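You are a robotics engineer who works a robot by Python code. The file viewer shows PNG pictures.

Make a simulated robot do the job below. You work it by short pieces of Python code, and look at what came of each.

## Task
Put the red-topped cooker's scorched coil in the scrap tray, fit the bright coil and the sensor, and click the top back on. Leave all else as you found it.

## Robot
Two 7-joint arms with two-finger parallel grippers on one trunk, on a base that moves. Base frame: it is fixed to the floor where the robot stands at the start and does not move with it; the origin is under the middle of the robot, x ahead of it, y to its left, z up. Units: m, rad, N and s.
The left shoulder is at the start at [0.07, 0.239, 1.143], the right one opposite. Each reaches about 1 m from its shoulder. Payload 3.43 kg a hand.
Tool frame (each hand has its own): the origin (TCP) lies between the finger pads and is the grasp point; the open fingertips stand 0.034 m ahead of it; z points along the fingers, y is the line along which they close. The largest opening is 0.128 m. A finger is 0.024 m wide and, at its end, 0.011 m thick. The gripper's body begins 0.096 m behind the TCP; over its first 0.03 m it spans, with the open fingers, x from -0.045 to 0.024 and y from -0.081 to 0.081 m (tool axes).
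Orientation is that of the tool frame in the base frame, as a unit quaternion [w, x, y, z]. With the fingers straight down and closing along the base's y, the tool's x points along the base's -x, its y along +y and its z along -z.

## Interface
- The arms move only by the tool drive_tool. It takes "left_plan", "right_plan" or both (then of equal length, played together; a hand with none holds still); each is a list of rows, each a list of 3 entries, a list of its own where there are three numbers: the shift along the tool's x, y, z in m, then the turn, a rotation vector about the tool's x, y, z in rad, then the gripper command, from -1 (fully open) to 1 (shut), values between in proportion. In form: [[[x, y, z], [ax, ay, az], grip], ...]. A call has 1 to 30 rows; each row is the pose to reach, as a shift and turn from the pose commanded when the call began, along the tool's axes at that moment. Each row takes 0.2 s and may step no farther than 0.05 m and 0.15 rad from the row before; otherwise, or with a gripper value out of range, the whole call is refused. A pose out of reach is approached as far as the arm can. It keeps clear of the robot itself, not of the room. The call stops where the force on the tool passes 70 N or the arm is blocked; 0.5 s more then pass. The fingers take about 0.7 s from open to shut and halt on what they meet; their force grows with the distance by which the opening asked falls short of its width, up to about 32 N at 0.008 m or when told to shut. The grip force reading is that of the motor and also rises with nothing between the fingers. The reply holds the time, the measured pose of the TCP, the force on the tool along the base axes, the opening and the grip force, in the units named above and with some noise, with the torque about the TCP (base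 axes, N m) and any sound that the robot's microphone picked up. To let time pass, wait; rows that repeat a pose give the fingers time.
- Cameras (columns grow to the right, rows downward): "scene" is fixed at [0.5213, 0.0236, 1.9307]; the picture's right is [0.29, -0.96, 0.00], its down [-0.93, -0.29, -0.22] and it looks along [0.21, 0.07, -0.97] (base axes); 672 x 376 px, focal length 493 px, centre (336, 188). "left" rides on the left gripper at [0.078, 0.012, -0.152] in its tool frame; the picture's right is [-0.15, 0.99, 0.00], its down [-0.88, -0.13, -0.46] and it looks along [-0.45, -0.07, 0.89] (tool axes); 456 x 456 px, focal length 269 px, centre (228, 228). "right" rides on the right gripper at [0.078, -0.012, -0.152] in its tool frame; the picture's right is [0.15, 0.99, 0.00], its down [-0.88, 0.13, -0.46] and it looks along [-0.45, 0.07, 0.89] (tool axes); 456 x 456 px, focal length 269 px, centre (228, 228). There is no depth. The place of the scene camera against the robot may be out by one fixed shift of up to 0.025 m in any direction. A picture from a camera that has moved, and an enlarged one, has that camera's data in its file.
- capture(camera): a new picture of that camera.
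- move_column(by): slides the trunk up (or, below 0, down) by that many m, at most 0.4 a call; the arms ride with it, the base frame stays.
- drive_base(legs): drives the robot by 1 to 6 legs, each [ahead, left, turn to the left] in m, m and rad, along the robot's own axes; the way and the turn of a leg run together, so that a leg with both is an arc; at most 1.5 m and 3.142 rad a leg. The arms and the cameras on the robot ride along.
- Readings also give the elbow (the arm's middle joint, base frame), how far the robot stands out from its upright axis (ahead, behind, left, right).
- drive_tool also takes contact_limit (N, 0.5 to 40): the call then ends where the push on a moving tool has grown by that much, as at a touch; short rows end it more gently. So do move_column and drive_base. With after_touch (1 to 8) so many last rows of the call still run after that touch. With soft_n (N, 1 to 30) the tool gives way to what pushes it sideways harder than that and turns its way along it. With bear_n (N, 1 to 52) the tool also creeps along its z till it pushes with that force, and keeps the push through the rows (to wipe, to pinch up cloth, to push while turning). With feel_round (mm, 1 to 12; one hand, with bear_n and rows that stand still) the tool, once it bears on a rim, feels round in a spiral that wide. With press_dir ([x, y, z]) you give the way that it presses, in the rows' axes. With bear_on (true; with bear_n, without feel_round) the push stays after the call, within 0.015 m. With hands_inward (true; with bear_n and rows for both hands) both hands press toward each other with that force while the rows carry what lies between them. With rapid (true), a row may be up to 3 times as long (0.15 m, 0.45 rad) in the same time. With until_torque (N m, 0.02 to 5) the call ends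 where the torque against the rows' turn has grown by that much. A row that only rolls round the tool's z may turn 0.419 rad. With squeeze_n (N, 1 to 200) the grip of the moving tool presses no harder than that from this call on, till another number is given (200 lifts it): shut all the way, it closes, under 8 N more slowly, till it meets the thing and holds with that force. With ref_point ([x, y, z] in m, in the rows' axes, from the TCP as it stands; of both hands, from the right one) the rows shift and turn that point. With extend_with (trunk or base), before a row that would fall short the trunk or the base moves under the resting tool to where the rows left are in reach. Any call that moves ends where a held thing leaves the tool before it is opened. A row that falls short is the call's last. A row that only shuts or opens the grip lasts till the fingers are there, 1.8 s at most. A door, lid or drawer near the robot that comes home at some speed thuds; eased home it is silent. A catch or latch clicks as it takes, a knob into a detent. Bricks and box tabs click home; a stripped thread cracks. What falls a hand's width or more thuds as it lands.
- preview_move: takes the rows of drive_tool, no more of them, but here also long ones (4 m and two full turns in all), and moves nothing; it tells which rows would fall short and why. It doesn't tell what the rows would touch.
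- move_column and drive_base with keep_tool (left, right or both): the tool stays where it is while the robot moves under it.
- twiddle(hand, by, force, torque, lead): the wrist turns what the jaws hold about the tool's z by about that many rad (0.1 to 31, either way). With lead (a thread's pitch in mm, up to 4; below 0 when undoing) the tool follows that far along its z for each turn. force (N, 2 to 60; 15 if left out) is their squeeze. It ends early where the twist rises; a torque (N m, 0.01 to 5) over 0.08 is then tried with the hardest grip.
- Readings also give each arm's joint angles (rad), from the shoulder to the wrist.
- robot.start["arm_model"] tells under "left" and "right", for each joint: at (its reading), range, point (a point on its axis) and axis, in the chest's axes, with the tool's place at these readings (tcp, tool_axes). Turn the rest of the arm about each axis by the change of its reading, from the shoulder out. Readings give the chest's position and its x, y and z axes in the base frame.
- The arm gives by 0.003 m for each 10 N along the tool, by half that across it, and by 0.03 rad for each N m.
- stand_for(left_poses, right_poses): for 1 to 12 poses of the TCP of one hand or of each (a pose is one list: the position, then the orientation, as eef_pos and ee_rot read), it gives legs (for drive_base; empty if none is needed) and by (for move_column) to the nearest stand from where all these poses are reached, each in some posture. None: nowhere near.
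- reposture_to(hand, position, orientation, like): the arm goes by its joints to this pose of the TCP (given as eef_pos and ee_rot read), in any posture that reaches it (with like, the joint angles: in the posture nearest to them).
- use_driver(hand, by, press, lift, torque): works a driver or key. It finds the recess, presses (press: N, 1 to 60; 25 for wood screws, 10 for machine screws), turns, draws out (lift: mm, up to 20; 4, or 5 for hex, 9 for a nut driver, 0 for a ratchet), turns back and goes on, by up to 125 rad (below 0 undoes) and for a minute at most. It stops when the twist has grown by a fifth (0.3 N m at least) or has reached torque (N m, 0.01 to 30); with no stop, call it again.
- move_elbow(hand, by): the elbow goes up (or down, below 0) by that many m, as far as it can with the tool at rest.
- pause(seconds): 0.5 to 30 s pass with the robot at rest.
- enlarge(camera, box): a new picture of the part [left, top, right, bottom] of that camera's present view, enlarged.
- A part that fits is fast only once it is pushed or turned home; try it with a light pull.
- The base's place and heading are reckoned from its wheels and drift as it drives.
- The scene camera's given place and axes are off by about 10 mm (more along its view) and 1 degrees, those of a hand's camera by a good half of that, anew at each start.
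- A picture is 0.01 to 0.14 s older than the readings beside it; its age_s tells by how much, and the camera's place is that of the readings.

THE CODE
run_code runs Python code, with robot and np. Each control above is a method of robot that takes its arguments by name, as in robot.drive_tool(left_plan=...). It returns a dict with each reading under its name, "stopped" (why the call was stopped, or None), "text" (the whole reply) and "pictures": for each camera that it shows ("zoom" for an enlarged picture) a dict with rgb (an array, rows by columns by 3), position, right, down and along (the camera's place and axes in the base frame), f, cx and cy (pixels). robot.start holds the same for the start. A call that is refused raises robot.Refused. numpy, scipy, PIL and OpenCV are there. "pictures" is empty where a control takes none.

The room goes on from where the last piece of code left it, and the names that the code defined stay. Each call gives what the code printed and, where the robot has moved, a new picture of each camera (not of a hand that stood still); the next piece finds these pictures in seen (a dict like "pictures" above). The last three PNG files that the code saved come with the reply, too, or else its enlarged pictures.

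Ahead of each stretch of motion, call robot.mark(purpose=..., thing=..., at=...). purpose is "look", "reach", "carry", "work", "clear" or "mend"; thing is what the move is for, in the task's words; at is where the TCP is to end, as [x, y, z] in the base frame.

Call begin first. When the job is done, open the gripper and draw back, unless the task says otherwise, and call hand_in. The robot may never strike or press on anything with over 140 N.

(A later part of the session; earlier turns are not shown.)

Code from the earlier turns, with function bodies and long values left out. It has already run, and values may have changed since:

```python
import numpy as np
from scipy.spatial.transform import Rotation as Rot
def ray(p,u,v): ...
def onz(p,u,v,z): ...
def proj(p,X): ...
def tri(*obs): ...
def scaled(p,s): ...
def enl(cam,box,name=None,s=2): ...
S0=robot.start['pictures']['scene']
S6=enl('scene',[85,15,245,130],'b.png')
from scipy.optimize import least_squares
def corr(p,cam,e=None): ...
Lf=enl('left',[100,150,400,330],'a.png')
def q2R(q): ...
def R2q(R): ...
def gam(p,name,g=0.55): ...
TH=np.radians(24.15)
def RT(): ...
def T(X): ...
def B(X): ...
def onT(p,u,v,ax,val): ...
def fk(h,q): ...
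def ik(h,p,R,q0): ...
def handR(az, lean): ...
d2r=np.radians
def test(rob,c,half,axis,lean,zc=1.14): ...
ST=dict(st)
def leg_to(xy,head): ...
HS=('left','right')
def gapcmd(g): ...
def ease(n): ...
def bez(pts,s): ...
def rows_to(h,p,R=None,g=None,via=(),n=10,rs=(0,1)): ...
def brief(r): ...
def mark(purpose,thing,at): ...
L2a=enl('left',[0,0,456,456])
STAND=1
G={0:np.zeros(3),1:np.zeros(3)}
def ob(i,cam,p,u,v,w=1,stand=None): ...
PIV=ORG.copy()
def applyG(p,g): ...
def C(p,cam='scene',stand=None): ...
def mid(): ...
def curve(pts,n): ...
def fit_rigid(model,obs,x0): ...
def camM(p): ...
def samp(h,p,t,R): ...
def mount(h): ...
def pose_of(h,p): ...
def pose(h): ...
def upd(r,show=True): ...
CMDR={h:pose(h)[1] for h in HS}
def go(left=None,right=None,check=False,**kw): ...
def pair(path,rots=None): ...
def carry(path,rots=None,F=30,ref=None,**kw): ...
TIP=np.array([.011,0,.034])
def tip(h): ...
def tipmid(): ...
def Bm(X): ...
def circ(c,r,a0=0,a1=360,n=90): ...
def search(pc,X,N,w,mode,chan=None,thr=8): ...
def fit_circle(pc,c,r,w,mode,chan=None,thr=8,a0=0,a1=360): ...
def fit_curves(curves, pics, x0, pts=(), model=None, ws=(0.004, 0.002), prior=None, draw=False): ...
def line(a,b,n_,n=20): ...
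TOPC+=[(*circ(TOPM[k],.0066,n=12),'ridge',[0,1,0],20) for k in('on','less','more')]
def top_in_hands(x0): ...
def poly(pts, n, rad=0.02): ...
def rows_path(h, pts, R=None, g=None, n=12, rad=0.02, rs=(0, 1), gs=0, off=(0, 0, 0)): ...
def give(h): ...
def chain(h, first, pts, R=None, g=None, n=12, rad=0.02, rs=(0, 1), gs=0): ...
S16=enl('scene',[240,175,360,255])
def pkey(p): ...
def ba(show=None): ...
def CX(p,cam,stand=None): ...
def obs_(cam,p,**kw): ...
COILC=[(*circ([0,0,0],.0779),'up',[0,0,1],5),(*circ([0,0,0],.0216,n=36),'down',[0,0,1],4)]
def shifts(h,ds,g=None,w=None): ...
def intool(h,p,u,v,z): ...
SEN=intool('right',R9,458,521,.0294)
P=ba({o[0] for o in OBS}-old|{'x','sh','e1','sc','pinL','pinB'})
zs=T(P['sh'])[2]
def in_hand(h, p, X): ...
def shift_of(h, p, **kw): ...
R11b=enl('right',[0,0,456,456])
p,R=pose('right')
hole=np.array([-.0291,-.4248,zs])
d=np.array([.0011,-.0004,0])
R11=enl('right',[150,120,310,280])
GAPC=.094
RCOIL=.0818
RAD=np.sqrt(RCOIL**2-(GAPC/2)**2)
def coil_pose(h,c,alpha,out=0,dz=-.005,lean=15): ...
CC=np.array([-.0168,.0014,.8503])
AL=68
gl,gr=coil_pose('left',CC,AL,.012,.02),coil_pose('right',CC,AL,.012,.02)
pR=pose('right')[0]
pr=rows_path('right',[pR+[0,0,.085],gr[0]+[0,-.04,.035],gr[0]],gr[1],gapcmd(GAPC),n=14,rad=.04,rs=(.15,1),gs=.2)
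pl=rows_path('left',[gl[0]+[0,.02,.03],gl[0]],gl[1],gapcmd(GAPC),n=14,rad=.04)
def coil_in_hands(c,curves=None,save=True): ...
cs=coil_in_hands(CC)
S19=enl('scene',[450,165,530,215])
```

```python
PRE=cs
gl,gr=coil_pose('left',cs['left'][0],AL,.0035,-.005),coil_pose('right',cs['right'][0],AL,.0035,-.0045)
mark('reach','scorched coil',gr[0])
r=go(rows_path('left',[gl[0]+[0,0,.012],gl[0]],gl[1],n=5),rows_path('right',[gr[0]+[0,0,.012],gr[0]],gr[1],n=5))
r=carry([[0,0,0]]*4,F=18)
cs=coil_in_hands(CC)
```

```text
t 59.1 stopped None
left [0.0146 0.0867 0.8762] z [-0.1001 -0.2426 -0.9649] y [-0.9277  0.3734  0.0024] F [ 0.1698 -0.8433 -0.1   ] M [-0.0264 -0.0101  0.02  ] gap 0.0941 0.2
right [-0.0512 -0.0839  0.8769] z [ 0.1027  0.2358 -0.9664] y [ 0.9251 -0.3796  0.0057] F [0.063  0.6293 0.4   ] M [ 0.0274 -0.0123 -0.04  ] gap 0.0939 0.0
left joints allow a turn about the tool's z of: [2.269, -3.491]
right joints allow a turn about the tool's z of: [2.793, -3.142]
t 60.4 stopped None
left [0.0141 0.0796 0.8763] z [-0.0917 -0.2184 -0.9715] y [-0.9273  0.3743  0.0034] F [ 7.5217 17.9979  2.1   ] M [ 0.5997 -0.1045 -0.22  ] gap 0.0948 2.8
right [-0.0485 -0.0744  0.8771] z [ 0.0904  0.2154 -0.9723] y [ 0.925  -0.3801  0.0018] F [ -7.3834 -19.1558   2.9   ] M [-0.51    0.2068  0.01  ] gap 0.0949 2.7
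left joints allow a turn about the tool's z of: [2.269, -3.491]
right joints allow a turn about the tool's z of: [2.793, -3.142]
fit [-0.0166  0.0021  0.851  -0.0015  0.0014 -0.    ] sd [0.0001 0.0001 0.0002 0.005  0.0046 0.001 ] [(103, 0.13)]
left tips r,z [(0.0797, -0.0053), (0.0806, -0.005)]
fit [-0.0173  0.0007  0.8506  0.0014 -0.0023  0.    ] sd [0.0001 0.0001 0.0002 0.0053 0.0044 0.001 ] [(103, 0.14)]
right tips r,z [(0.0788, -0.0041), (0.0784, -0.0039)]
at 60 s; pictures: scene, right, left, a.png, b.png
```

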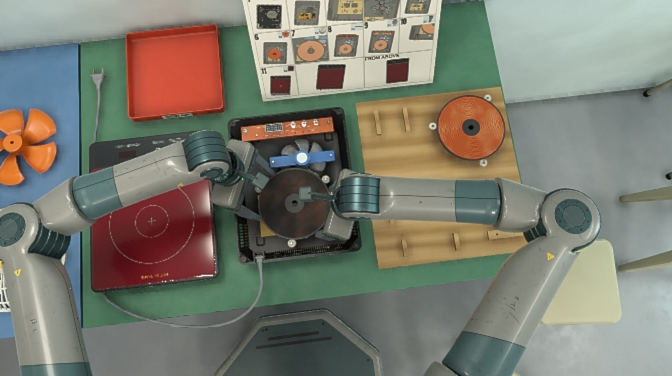

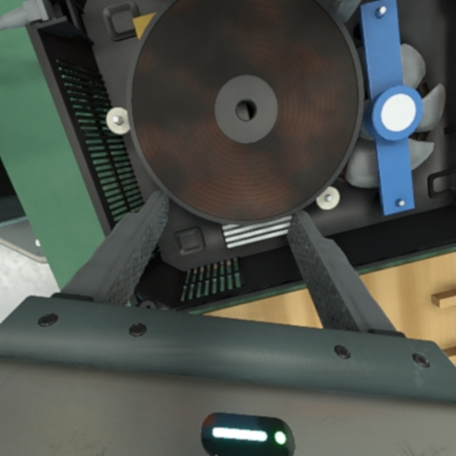

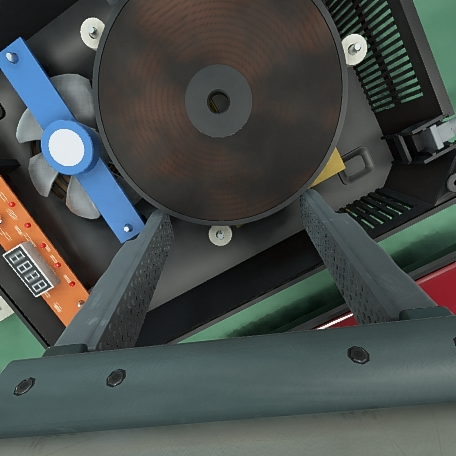

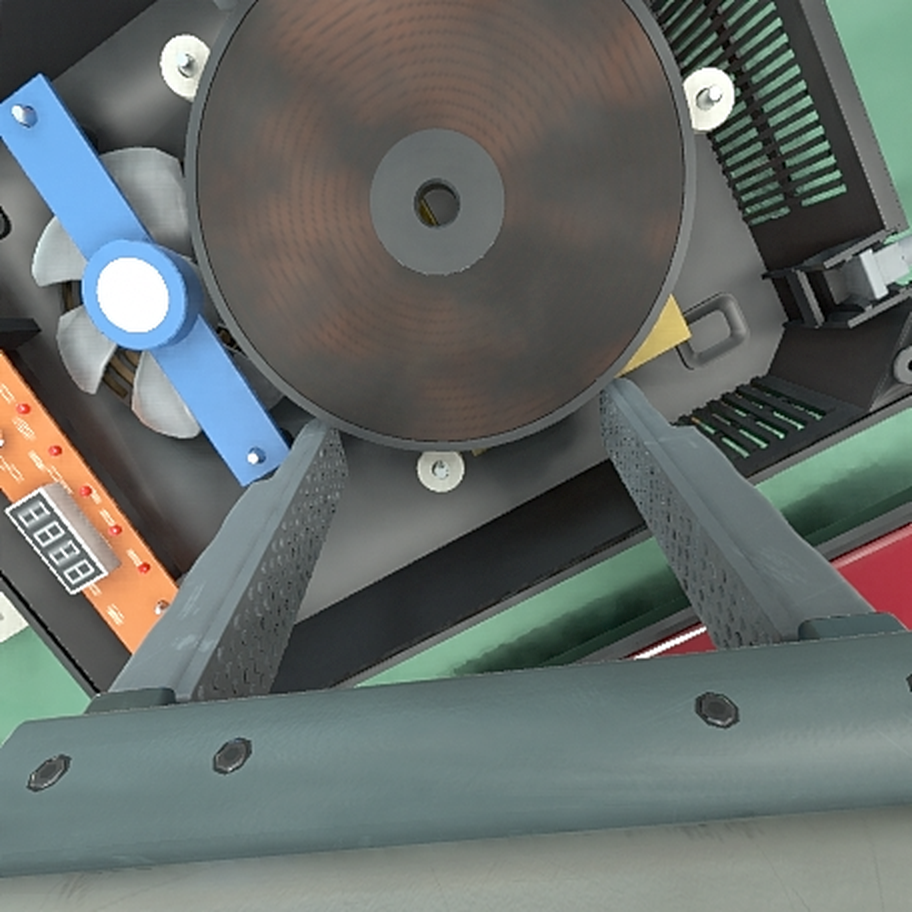

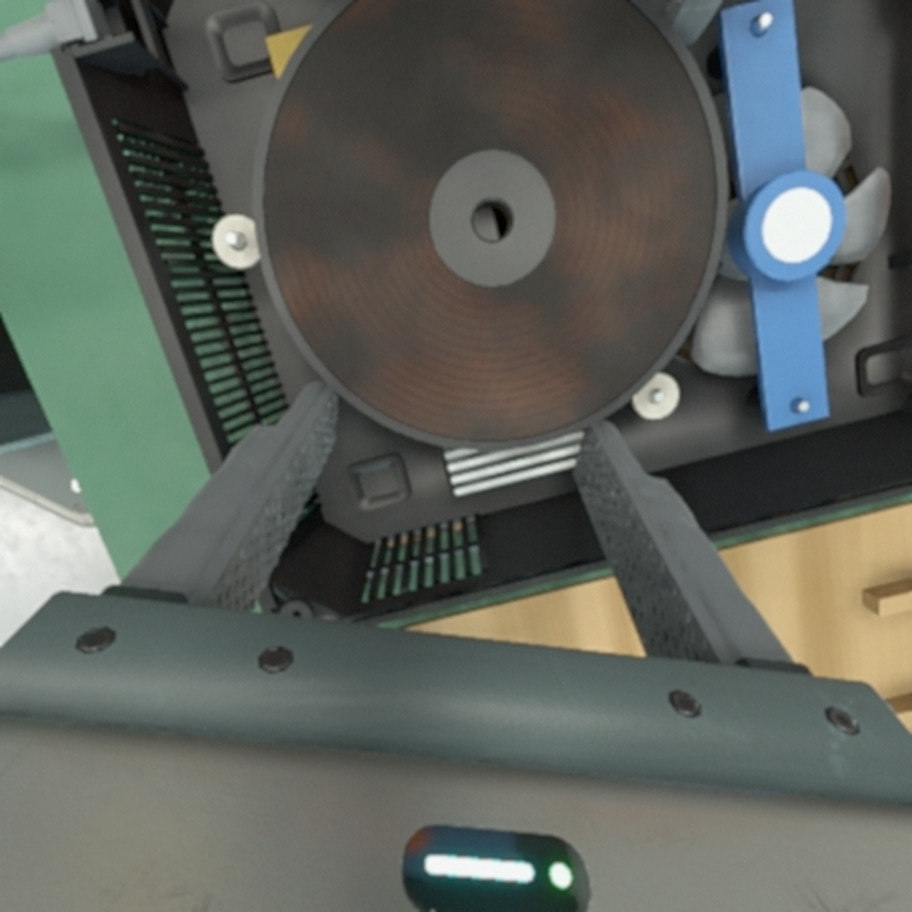

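```python
REF=cs;REFPOSE={h:pose(h) for h in HS}
mark('work','scorched coil',pose('right')[0]+[0,0,.04])
r=carry([[0,0,z] for z in(.002,.004,.007,.01,.014,.019,.026,.034,.04)],F=20)
cs=coil_in_hands(CC+[0,0,.039])
print('wall',onT(C(S0),507,103,2,0),onT(C(S0),640,88,2,0),onT(C(S6),120,183,2,.796),onT(C(S6),1200,68,2,.796))
print('chairs',onT(C(S0),487,322,2,0),onT(C(S0),457,340,2,0))
print(tri((C(S6),651,659),(CX(L2a,'left'),0,0))[1])
for s,l in(((848,638),(Lf,'left',598,577,0)),((857,657),(Lf,'left',590,558,0)),((651,659),(Lf,'left',712,524,0)),((667,680),(Lf,'left',700,505,0))):
    X,e=tri((C(S6),*s),(CX(l[0],l[1],l[4]),l[2],l[3]));print(T(X),e)
for s,l in(((848,638),(94,477)),((857,657),(116,471))):
    X,e=tri((C(S6),*s),(CX(L2a,'left'),*l));print(T(X),e)
```

```text
t 62.7 stopped None
left [0.0127 0.0787 0.9145] z [-0.0888 -0.2111 -0.9734] y [-0.9286  0.371   0.0043] F [ 7.1882 18.4762 -1.    ] M [ 0.6104 -0.2518 -0.15  ] gap 0.0949 2.6
right [-0.0489 -0.0754  0.9156] z [ 0.09    0.2113 -0.9733] y [ 0.9262 -0.377   0.0038] F [ -8.2329 -18.1174  -2.5   ] M [-0.5903  0.1989  0.12  ] gap 0.095 3.4
left joints allow a turn about the tool's z of: [2.269, -3.491]
right joints allow a turn about the tool's z of: [2.793, -3.142]
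fit [-0.0176  0.0013  0.8883  0.0058 -0.0003 -0.    ] sd [0.0001 0.0001 0.0002 0.0051 0.0046 0.001 ] [(103, 0.12)]
left tips r,z [(0.0797, -0.0046), (0.0806, -0.0042)]
fit [-0.0184 -0.0007  0.8923  0.0108 -0.0615  0.    ] sd [0.0002 0.0001 0.0002 0.0074 0.0063 0.001 ] [(98, 0.43)]
right tips r,z [(0.0782, -0.0074), (0.0782, -0.007)]
wall [ 0.471  -0.8779  0.    ] [ 0.4724 -1.4507  0.    ] [0.4655 0.4977 0.796 ] [0.4669 0.0809 0.796 ]
chairs [-0.3921 -0.6318  0.    ] [-0.4432 -0.5072  0.    ]
[0.0461, 0.0461]
[0.2386 0.2249 0.8187] [0.001, 0.001]
[0.2364 0.2253 0.8039] [0.0002, 0.0002]
[0.2365 0.295  0.8228] [0.0003, 0.0003]
[0.2346 0.2948 0.806 ] [0.0002, 0.0002]
[0.238  0.2247 0.8187] [0.0005, 0.0005]
[0.2367 0.2257 0.8029] [0.0004, 0.0004]
at 63 s; pictures: scene, right, left, a.png, b.png
```

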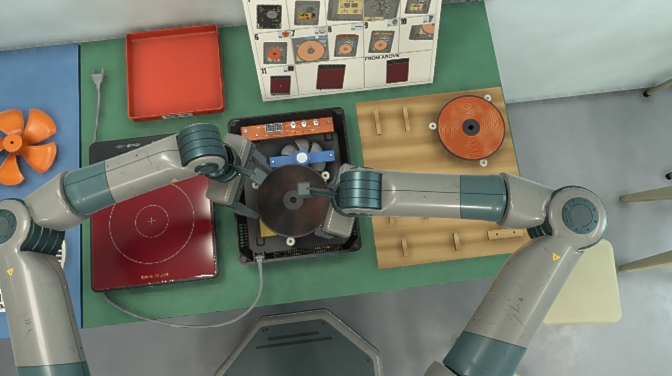

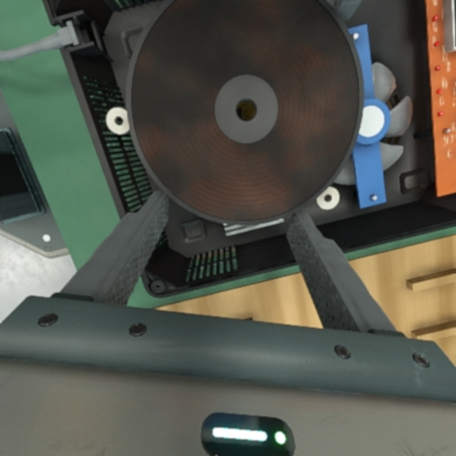

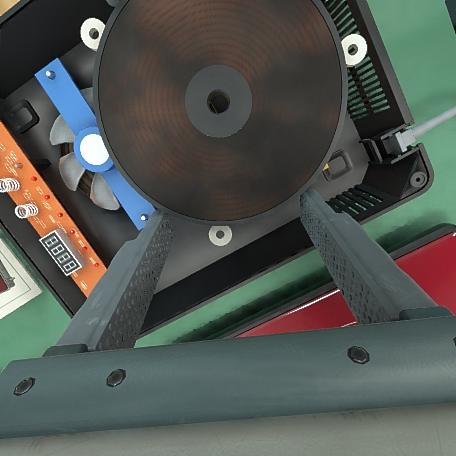

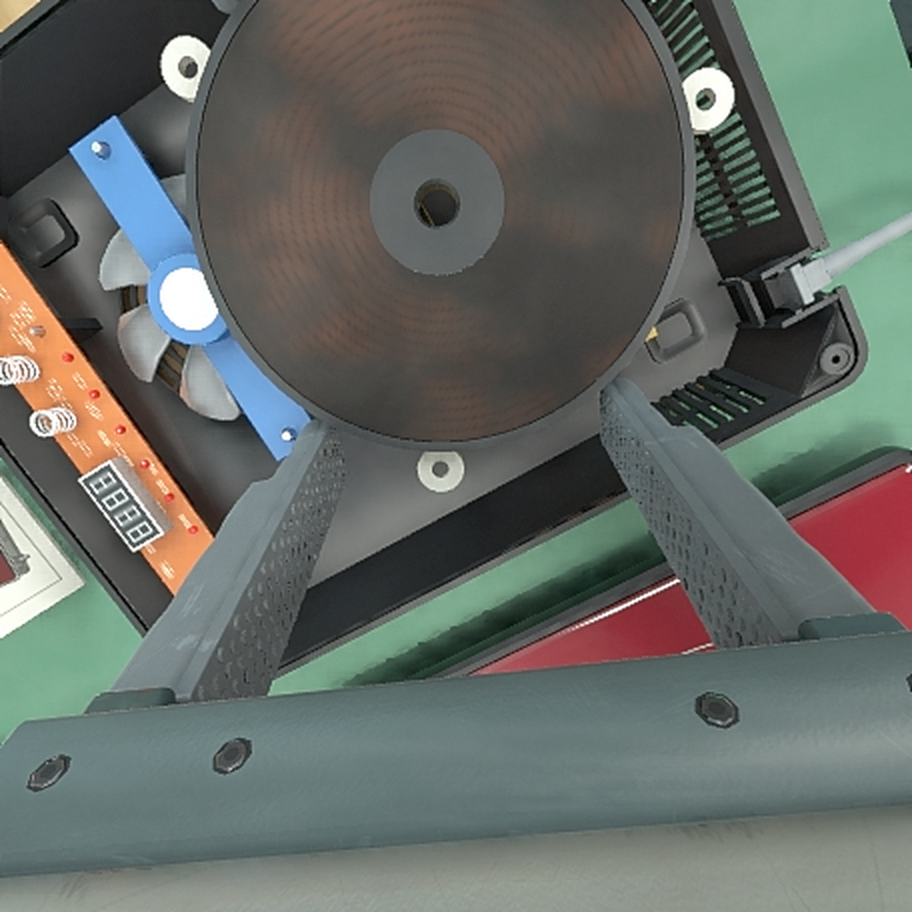

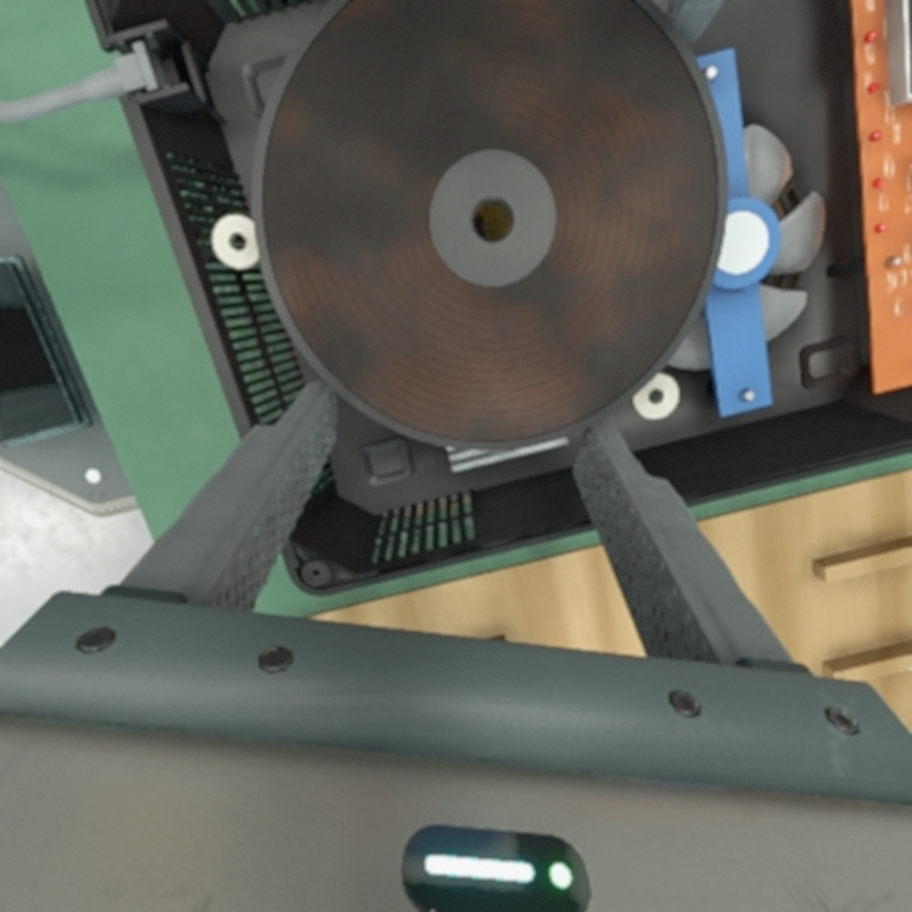

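```python
S20=enl('scene',[200,0,380,105],'a.png')
print('sheet left',onT(C(S0),263,101,2,.797))
Y0=onT(C(S0),263,101,2,.797)[1];Y1=onT(C(S0),433,83,2,.797)[1]
print(onT(C(S0),242.5,0,1,Y0),onT(C(S0),433,83,2,.797),onT(C(S0),441,0,1,Y1))
for z in(1.04,1.07,1.1): print('box',onT(C(S16),758,135,2,z),onT(C(S16),660,300,2,z),onT(C(S16),403,250,2,z))
for uv in[(416,160),(432,650),(1010,85),(1055,590),(450,117),(985,61),(460,675),(1030,615)]: print('tray rim',onT(C(S6),*uv,2,.828))
for uv in[(455,250),(470,600),(1015,200),(1040,550),(500,165),(950,112)]: print('tray floor',onT(C(S6),*uv,2,.799))
print(ST['left_joint angles'],ST['right_joint angles'],T(ST['left_elbow']),T(ST['right_elbow']))
```

```text
sheet left [0.2569 0.0549 0.797 ]
[0.3867 0.0549 1.0229] [ 0.2557 -0.3682  0.797 ] [ 0.3694 -0.3682  0.976 ]
box [-0.0311 -0.0395  1.04  ] [-0.0618 -0.0169  1.04  ] [-0.046   0.0322  1.04  ]
box [-0.0377 -0.0402  1.07  ] [-0.0674 -0.0184  1.07  ] [-0.0521  0.0291  1.07  ]
box [-0.0444 -0.0409  1.1   ] [-0.073  -0.0198  1.1   ] [-0.0583  0.026   1.1   ]
tray rim [0.4428 0.372  0.828 ]
tray rim [0.2467 0.3716 0.828 ]
tray rim [0.4485 0.1488 0.828 ]
tray rim [0.2438 0.146  0.828 ]
tray rim [0.4592 0.3588 0.828 ]
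tray rim [0.4596 0.1575 0.828 ]
tray rim [0.2359 0.3618 0.828 ]
tray rim [0.2352 0.1557 0.828 ]
tray floor [0.4208 0.3696 0.799 ]
tray floor [0.2774 0.3683 0.799 ]
tray floor [0.4173 0.1556 0.799 ]
tray floor [0.2728 0.1559 0.799 ]
tray floor [0.4546 0.3513 0.799 ]
tray floor [0.4574 0.178  0.799 ]
[1.454, 0.377, -1.4, 1.775, -1.529, 1.522, -0.567] [1.548, 0.836, -1.529, 2.248, -1.628, 1.375, 0.236] [-0.0656  0.4524  1.1008] [-0.1555 -0.4539  1.1391]
at 63 s; pictures: a.png
```

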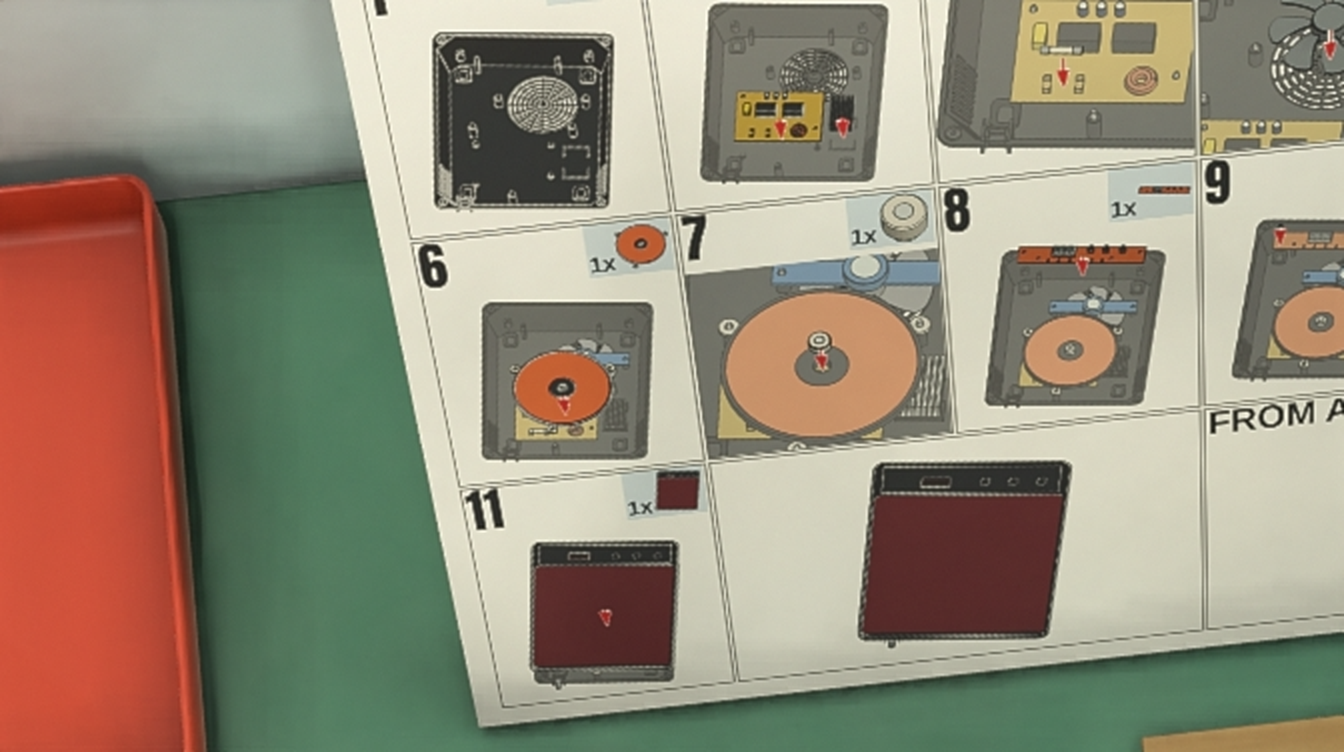

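```python
def drive_to(xy,head=0,**kw):
    global STAND
    g=G[STAND];X=B([*xy,0])-PIV-[g[0],g[1],0];X=Rot.from_euler('z',-g[2]).apply(X)+PIV
    before=ST['robot x, y, heading'][2]
    r=robot.drive_base(legs=[leg_to(X,TH+d2r(head)-g[2])],**kw)
    G[STAND+1]=G[STAND].copy();STAND+=1
    for h in HS:
        if kw.get('keep_tool') not in(h,'both'): CMDR[h]=Rot.from_euler('z',r['robot x, y, heading'][2]-before).as_matrix()@CMDR[h]
    upd(r,False);brief(r);print('robot',T([*ST['robot x, y, heading'][:2],0]),np.degrees(ST['robot x, y, heading'][2]-TH));return r
mark('carry','scorched coil',pose('right')[0]+[.16,.106,0])
r=drive_to((-.385,.19))
print(tipmid())
```

```text
t 69.7 stopped None
left [0.169  0.1844 0.9146] z [-0.0905 -0.2127 -0.9729] y [-0.9267  0.3758  0.0041] F [ 8.6011 18.9386 -1.3   ] M [ 0.6054 -0.2386 -0.13  ] gap 0.0949 3.3
right [0.1061 0.0288 0.915 ] z [ 0.089   0.2108 -0.9735] y [ 0.9242 -0.3818  0.0019] F [ -7.3425 -19.0646  -1.1   ] M [-0.6004  0.2253  0.08  ] gap 0.095 3.4
robot [-0.3856  0.1863  0.    ] 0.08611473403382279
[0.1376 0.1066 0.8842]
at 70 s; pictures: scene, right, left
```

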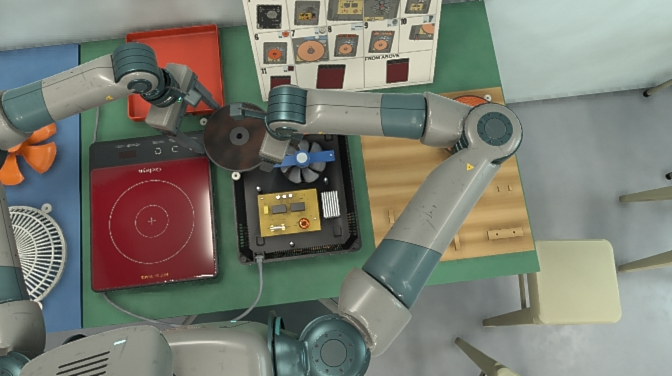

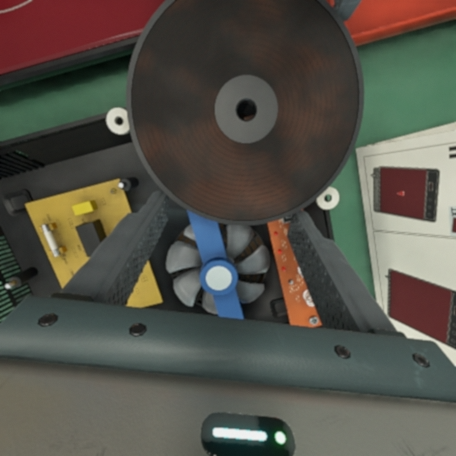

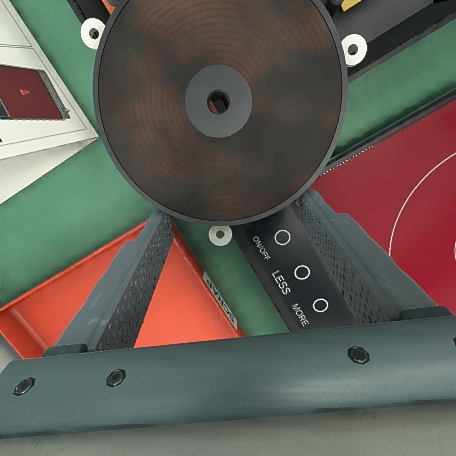

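```python
S21=enl('scene',[240,175,360,255]);gam(S21,'c.png',.8)
sc_,_=fit_curves(COILC,[('scene',enl('scene',[190,95,290,180]))],[.138,.107,.889,0,0,0],prior=[.01,.01,.001,.01,.01,.001],ws=(.004,.003,.002))
d=np.array([.343,.26,0])-[sc_[0],sc_[1],0]
path=poly([[.045,.10,0],d+[0,0,-.005],d+[0,0,-.036]],28,.05)
rots=[np.array([0,0,d2r(22.3)])*min(1,s/.8) for s in ease(28)]
c0=tipmid();prev={}
for h in HS:
    v=pose(h)[0]-c0;prev[h]=shifts(h,[a+Rot.from_rotvec(w).apply(v)-v for a,w in zip(path,rots)],w=rots)
pv=robot.preview_move(left_plan=prev['left'],right_plan=prev['right'])['text'];print(pv)
if 'every row' in pv:
    mark('carry','scorched coil',[.343,.175,.879])
    r=carry(path,rots,F=24)
    S22=enl('scene',[110,15,240,130]);gam(S22,'a.png',.8);print(tipmid())
```

```text
fit [0.1404 0.1047 0.889  0.0048 0.0024 0.    ] sd [0.0003 0.0002 0.0009 0.0077 0.0056 0.001 ] [(106, 0.08)]
every row is in reach
t 76.0 stopped None
left [0.3447 0.2917 0.8832] z [-0.0008 -0.3552 -0.9348] y [-1.     -0.0071  0.0036] F [ 1.9586 18.3004  0.7   ] M [-3.4187  0.2945 -0.01  ] gap 0.094 0.0
right [0.3496 0.2311 0.8845] z [ 0.0131  0.3539 -0.9352] y [ 0.9999 -0.006   0.0117] F [ -1.002  -17.6334  -1.    ] M [ 3.4228 -0.2853  0.24  ] gap 0.0939 0.1
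left joints allow a turn about the tool's z of: [2.094, -3.665]
right joints allow a turn about the tool's z of: [3.665, -2.269]
[0.3474 0.2614 0.8559]
at 76 s; pictures: scene, right, left, c.png, a.png
```

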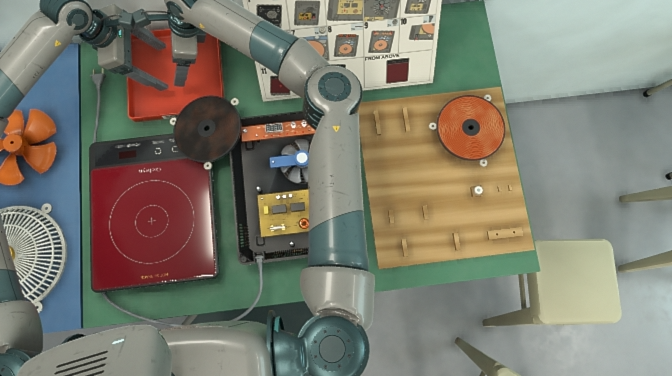

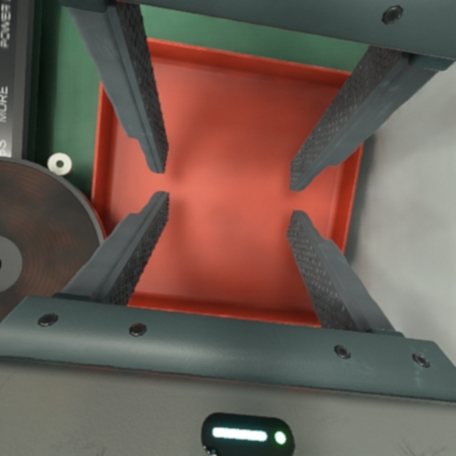

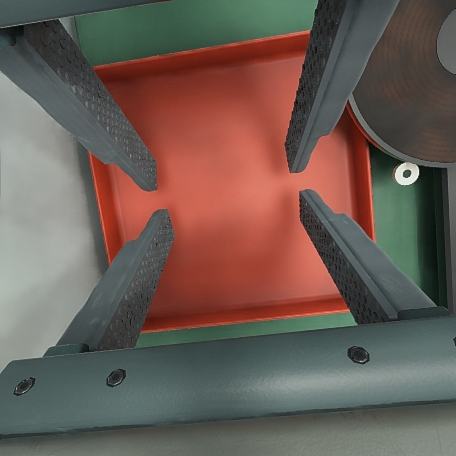

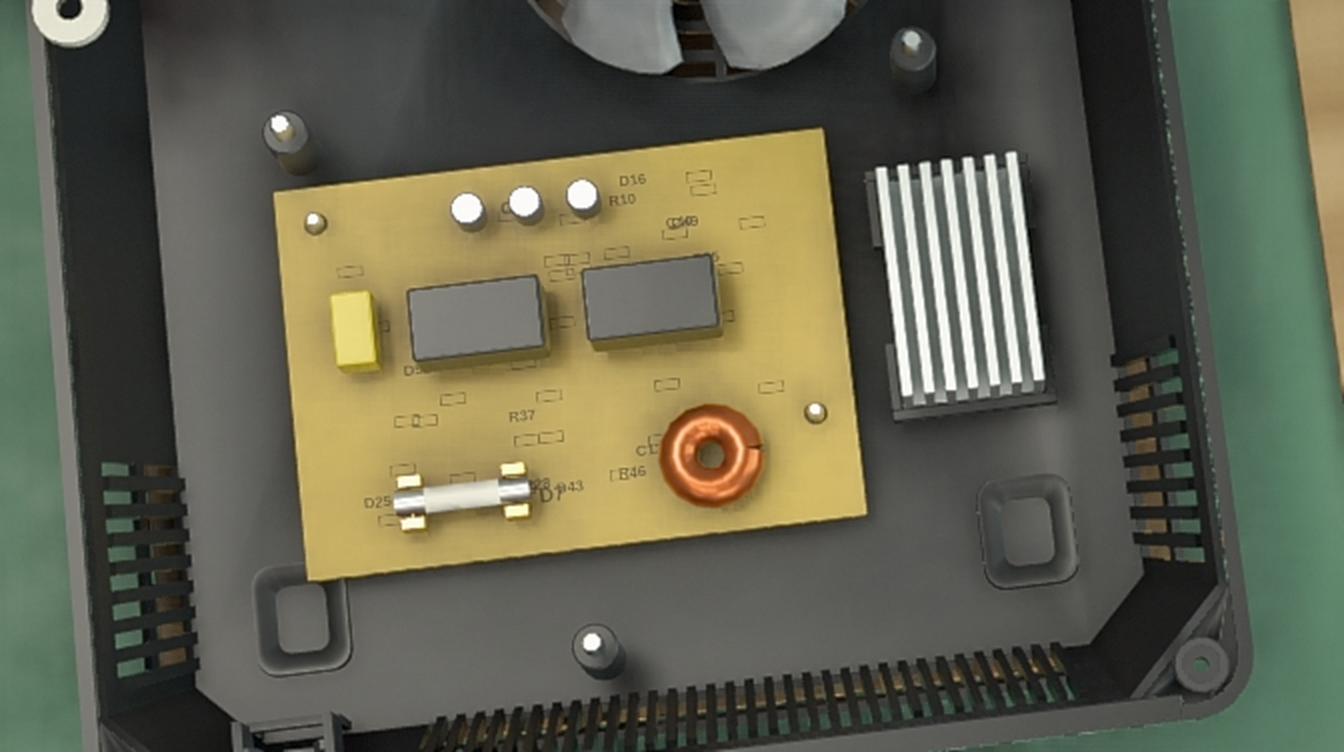

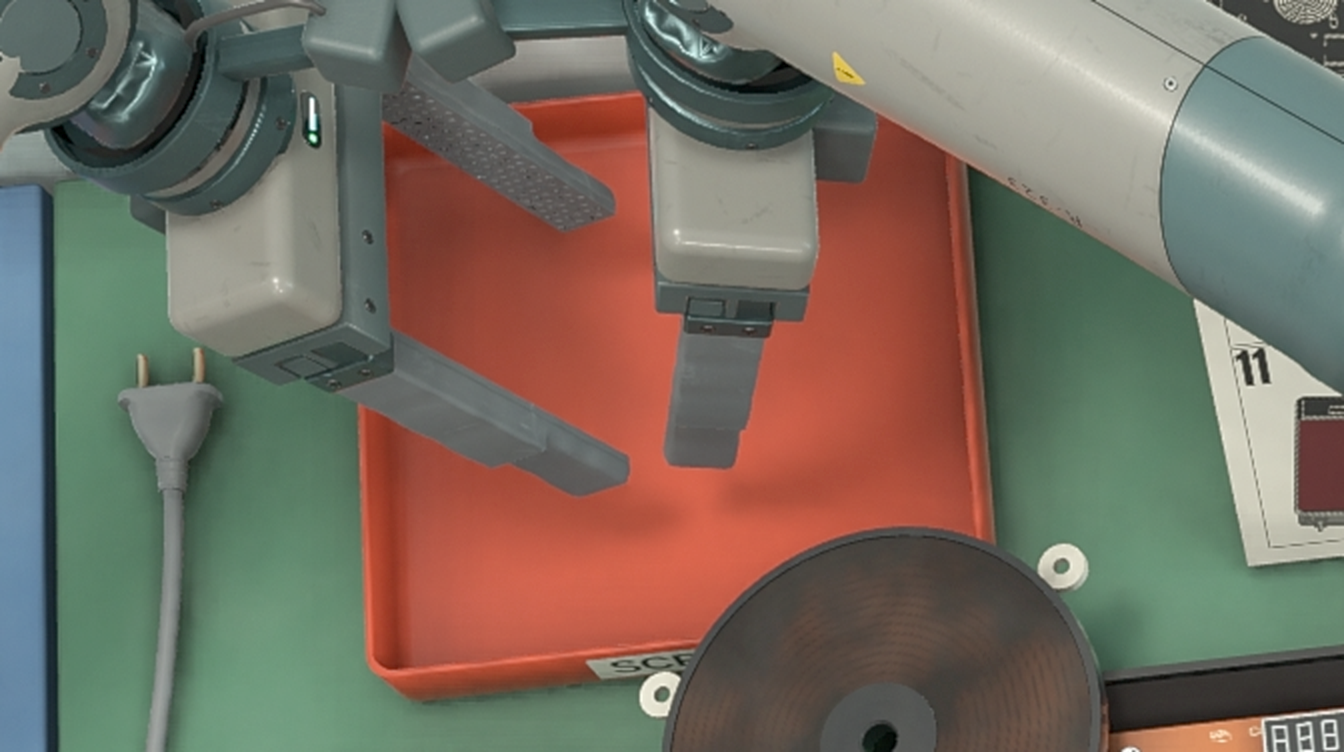

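```python
print(r['text'])
S23=enl('scene',[155,85,265,180]);gam(S23,'a.png',.7)
L12=enl('left',[0,0,456,456]);R12=enl('right',[0,0,456,456])
gam(enl('left',[306,0,456,200]),'b.png',.7);gam(enl('right',[0,120,150,310]),'c.png',.7)
g=onT(C(S22),880,737,2,.85);print(g)
oc,oR=fit_curves(COILC,[('scene',S23)],np.r_[g,0,0,0],prior=[.01,.01,.02,.2,.2,.001],ws=(.004,.003,.002))
```

```text
time_s: 76.0
left_eef_pos: [0.8832, 0.5751, 0.8829]
left_ee_rot: [0.099, 0.828, -0.531, 0.151]
left_wrist_force: [-5.7, 17.5, 0.7]
left_wrist_torque: [-3.24, -1.13, -0.01]
left_finger_gap: 0.094
left_grip_force: 0.0
left_joint angles: [1.391, 0.452, -1.323, 1.262, -1.524, 1.421, -0.789]
left_elbow: [0.5175, 0.7382, 1.0796]
right_eef_pos: [0.9107, 0.524, 0.8833]
right_ee_rot: [-0.147, 0.536, 0.825, 0.103]
right_wrist_force: [6.3, -16.5, -1.0]
right_wrist_torque: [3.24, 1.14, 0.24]
right_finger_gap: 0.0939
right_grip_force: 0.1
right_joint angles: [1.461, 0.185, -1.449, 1.105, -1.501, 1.316, -0.682]
right_elbow: [0.8268, 0.1235, 1.0982]
left joints allow a turn about the tool's z of: [2.094, -3.665]
right joints allow a turn about the tool's z of: [3.665, -2.269]
trunk travel left (down, up): [-0.623, 0.317]
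robot x, y, heading: [0.2595, 0.1815, 0.423]
stands out: [0.8, 0.299, 0.482, 0.365]
chest position: [0.2626, 0.1852, 1.1429]
chest axes: [[0.9127, 0.4085, -0.0054], [-0.4086, 0.9127, -0.0006], [0.0047, 0.0027, 1.0]]
[0.1836 0.1842 0.85  ]
fit [ 0.1807  0.1836  0.8552 -0.1517  0.0504 -0.    ] sd [0.0009 0.0005 0.0023 0.0061 0.0061 0.001 ] [(126, 0.07)]
at 76 s; pictures: a.png, b.png, c.png
```

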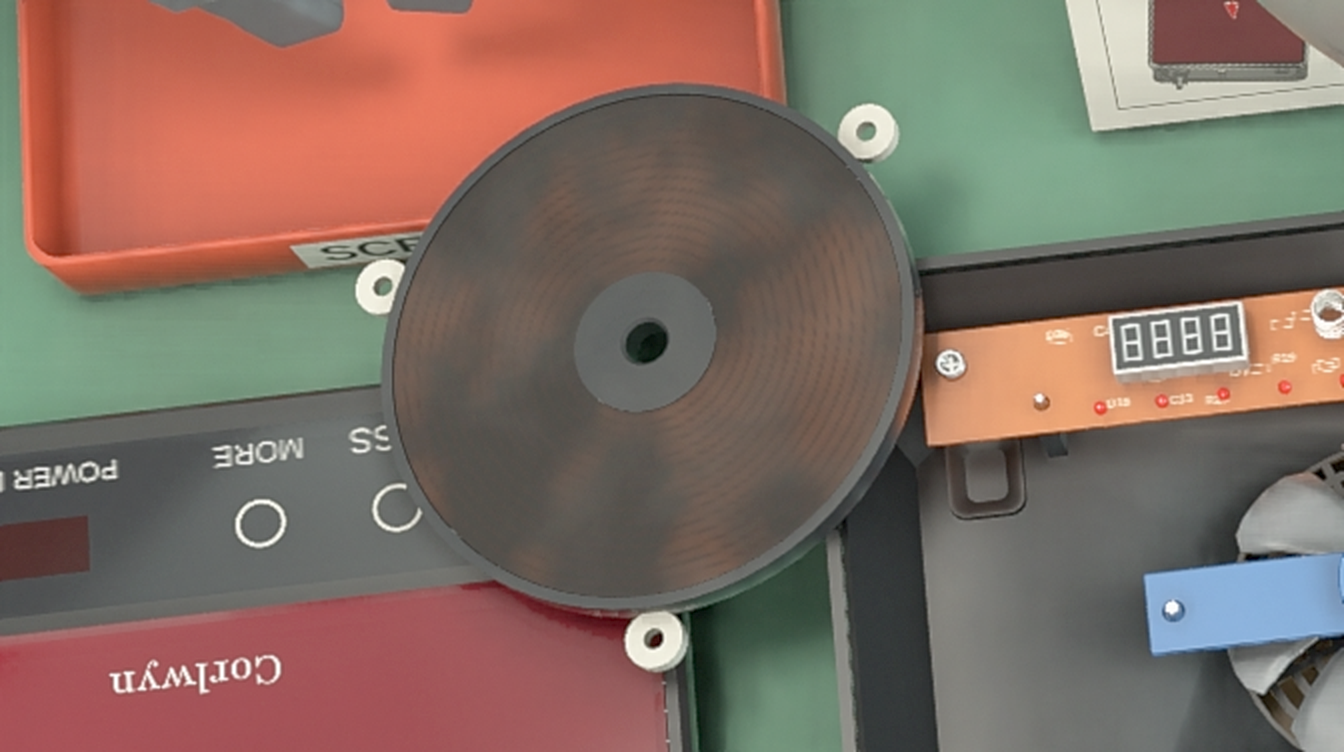

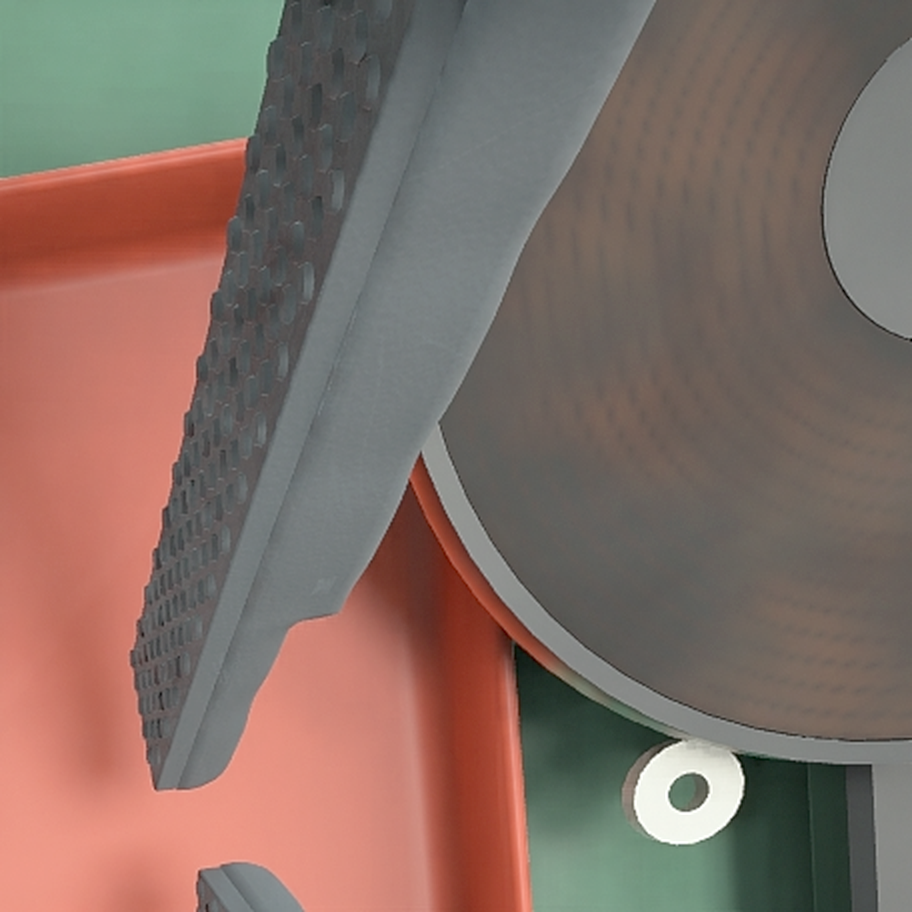

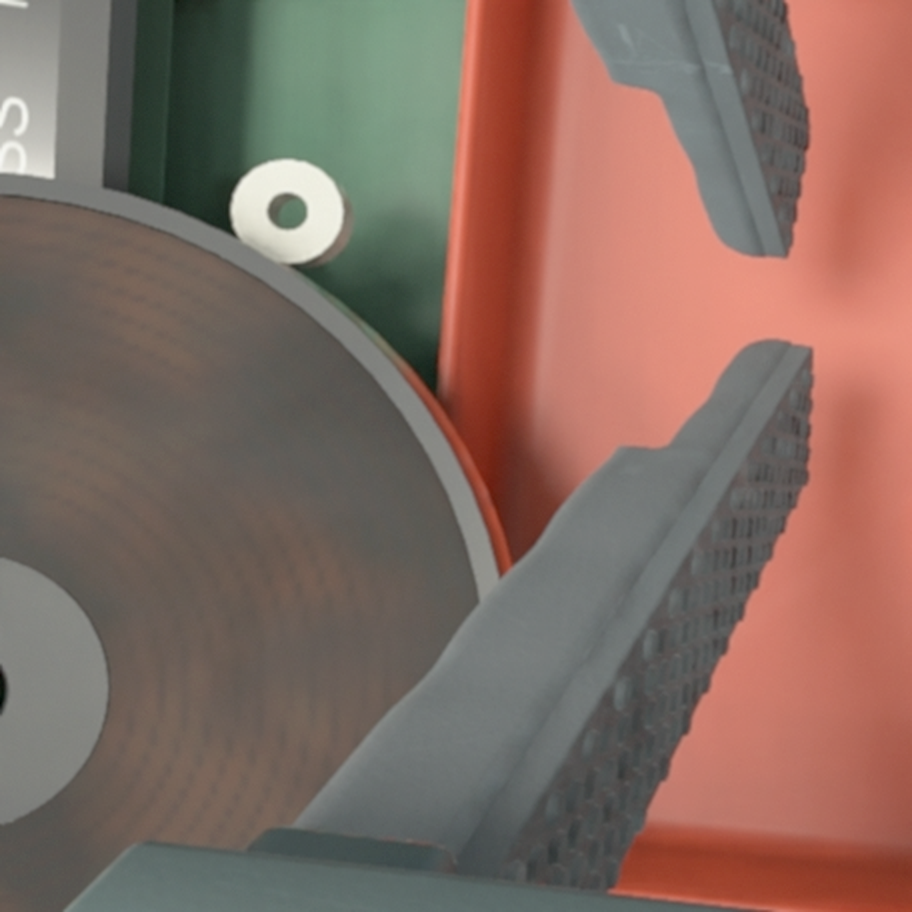

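```python
oc,oR=fit_curves(COILC,[('scene',S23)],np.r_[oc,Rot.from_matrix(oR).as_rotvec()],prior=[.01,.01,.002,.2,.2,.001],ws=(.003,.002))
for n,uv in dict(L=(383,287),R=(867,131),B=(654,638)).items():
    o,d=ray(C(S23),*uv);o=oR.T@(T(o)-oc);d=oR.T@RT().T@d;v=o+d*(-.005-o[2])/d[2];print(n,np.hypot(*v[:2]),np.degrees(np.arctan2(v[1],v[0])))
print(fit_curves(TOPC,[('scene',enl('scene',[80,125,230,300]))],[-.016,.323,.836,0,0,.005],ws=(.008,.004,.002))[0])
def coil_pose2(h,c,cR,alpha,gap,out=0,dz=-.005,lean=15):
    a=d2r(alpha+(0 if h=='left' else 180));u=np.array([np.cos(a),np.sin(a),0]);R=handR(a+np.pi,d2r(lean))
    y=R[:,1];n=cR[:,2];y2=y-[0,0,(y@n)/n[2]];y2/=np.linalg.norm(y2);R=Rot.from_rotvec(np.cross(y,y2)).as_matrix()@R
    return np.array(c)+cR@((np.sqrt(.0805**2-(gap/2)**2)+out)*u)+[0,0,dz]-R@TIP,R
c0=tipmid();c0[2]=oc[2]
gl,gr=coil_pose2('left',c0,oR,80,.086,.012,.035,14),coil_pose2('right',c0,oR,80,.086,.012,.025,12)
mark('mend','scorched coil',gr[0])
pl=rows_path('left',[gl[0]],gl[1],gapcmd(.086),n=7,off=[0,-.007,0]);pr=rows_path('right',[gr[0]],gr[1],gapcmd(.086),n=7,off=[0,.007,0])
r=go(pl,pr)
print(tip('left'),tip('right'))
```

```text
fit [ 0.1807  0.1836  0.8552 -0.1523  0.0501 -0.    ] sd [0.0006 0.0004 0.0015 0.0056 0.0054 0.001 ] [(126, 0.07)]
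L 0.0887530930075928 67.63089184763598
R 0.08922666469263 -50.763312270746866
B 0.08902755640748555 177.6412430879394
fit [-0.018   0.3217  0.84    0.0036  0.003   0.0028] sd [0.0002 0.0004 0.0012 0.004  0.0047 0.0021] [(180, 0.15)]
[-0.018   0.3217  0.84  ]
t 78.9 stopped None
left [0.3614 0.3546 0.9058] z [-0.0573 -0.235  -0.9703] y [-0.9844  0.175   0.0157] F [-0.3744  0.3871  0.4   ] M [-0.0264 -0.0101  0.    ] gap 0.0862 0.0
right [0.3275 0.1645 0.9216] z [ 0.0121  0.2044 -0.9788] y [ 0.9846 -0.1729 -0.024 ] F [-0.085  -1.1674 -0.2   ] M [ 0.0101 -0.0264  0.    ] gap 0.0857 0.0
left joints allow a turn about the tool's z of: [1.745, -4.014]
right joints allow a turn about the tool's z of: [3.491, -2.443]
[0.3576 0.3361 0.8755] [0.3299 0.182  0.8905]
at 79 s; pictures: scene, right, left, 191_zoom.png
```

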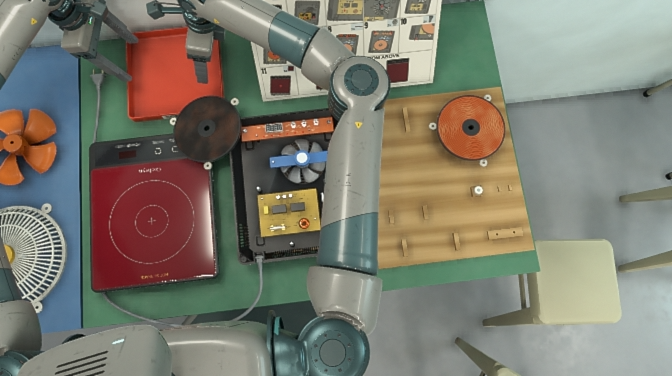

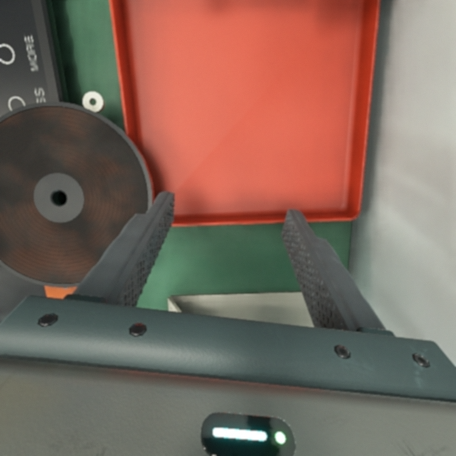

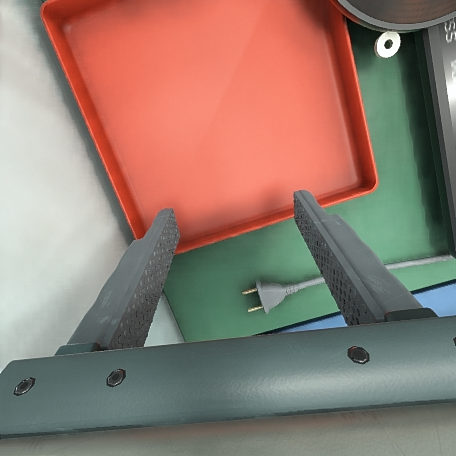

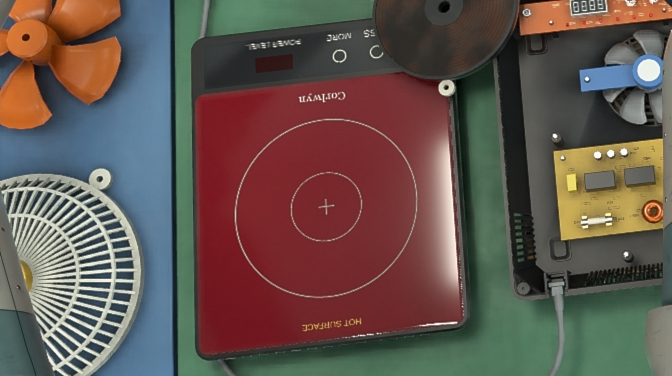

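```python
def robxy():
    g=G[STAND];X=np.array([*ST['robot x, y, heading'][:2],0]);return T(Rot.from_euler('z',g[2]).apply(X-PIV)+PIV+[g[0],g[1],0])[:2]
R13=enl('right',[0,0,456,456])
a_,b_=fit_curves(COILC,[('right',R13)],np.r_[oc,Rot.from_matrix(oR).as_rotvec()],prior=[.01,.01,.01,.03,.03,.001],ws=(.005,.003,.002))
d=(a_-tipmid())[:2];print(d)
mark('mend','scorched coil',pose('right')[0]+[*d,0])
r=drive_to(robxy()+d)
def coil_in_hands(c,cR=np.eye(3),curves=None,pr=.01):
    out={}
    for h,n in(('left','a.png'),('right','b.png')):
        p=enl(h,[0,0,456,456]);gam(p,n,.8);cv=curves or COILC
        a_,b_=fit_curves(cv[1:],[(h,p)],np.r_[c,Rot.from_matrix(cR).as_rotvec()],prior=[.02,.02,.001,.001,.001,.001],ws=(.009,.005))
        a_,b_=fit_curves(cv,[(h,p)],np.r_[a_,Rot.from_matrix(cR).as_rotvec()],prior=[.01,.01,.01,pr,pr,.001],ws=(.003,.002))
        t,R=pose(h);g=ST[h+'_finger_gap']/2;q=[b_.T@(t+R@[.011,y,.034]-a_) for y in(-g,g)]
        print(h,'tips r,z',[(round(float(np.hypot(*v[:2])),4),round(float(v[2]),4)) for v in q]);out[h]=(a_,p,b_)
    return out
cs=coil_in_hands(oc,oR,pr=.03)
```

```text
fit [ 0.1776  0.1826  0.8561 -0.1498  0.0412  0.    ] sd [0.0003 0.0001 0.0005 0.0057 0.0096 0.001 ] [(81, 0.12)]
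[-0.1661 -0.0764]
t 81.1 stopped None
left [0.1954 0.2822 0.9061] z [-0.0583 -0.235  -0.9702] y [-0.9849  0.1721  0.0175] F [ 0.1416 -0.1731 -0.7   ] M [-0.0142  0.0173  0.03  ] gap 0.0862 0.0
right [0.1618 0.0907 0.9196] z [ 0.0121  0.2047 -0.9788] y [ 0.9852 -0.1699 -0.0233] F [ 0.4562 -0.2046 -0.6   ] M [-0.0255 -0.0324 -0.01  ] gap 0.0857 0.1
robot [-0.5537  0.1143  0.    ] -0.028476824992341963
fit [ 0.1799  0.1868  0.855  -0.1523  0.0501  0.    ] sd [0.0001 0.0002 0.0007 0.001  0.001  0.001 ] [(36, 0.15)]
fit [ 0.18    0.1869  0.8551 -0.1524  0.0476  0.    ] sd [0.0001 0.0001 0.0002 0.0074 0.0065 0.001 ] [(101, 0.11)]
left tips r,z [(0.0841, 0.0328), (0.0863, 0.0325)]
fit [ 0.1796  0.1841  0.8555 -0.1523  0.0501 -0.    ] sd [0.0002 0.0002 0.0008 0.001  0.001  0.001 ] [(36, 0.15)]
fit [ 0.1796  0.1842  0.8553 -0.1465  0.0434  0.    ] sd [0.0001 0.0001 0.0003 0.0062 0.005  0.001 ] [(112, 0.14)]
right tips r,z [(0.0936, 0.0213), (0.0908, 0.0209)]
at 81 s; pictures: scene, right, left, a.png, b.png
```

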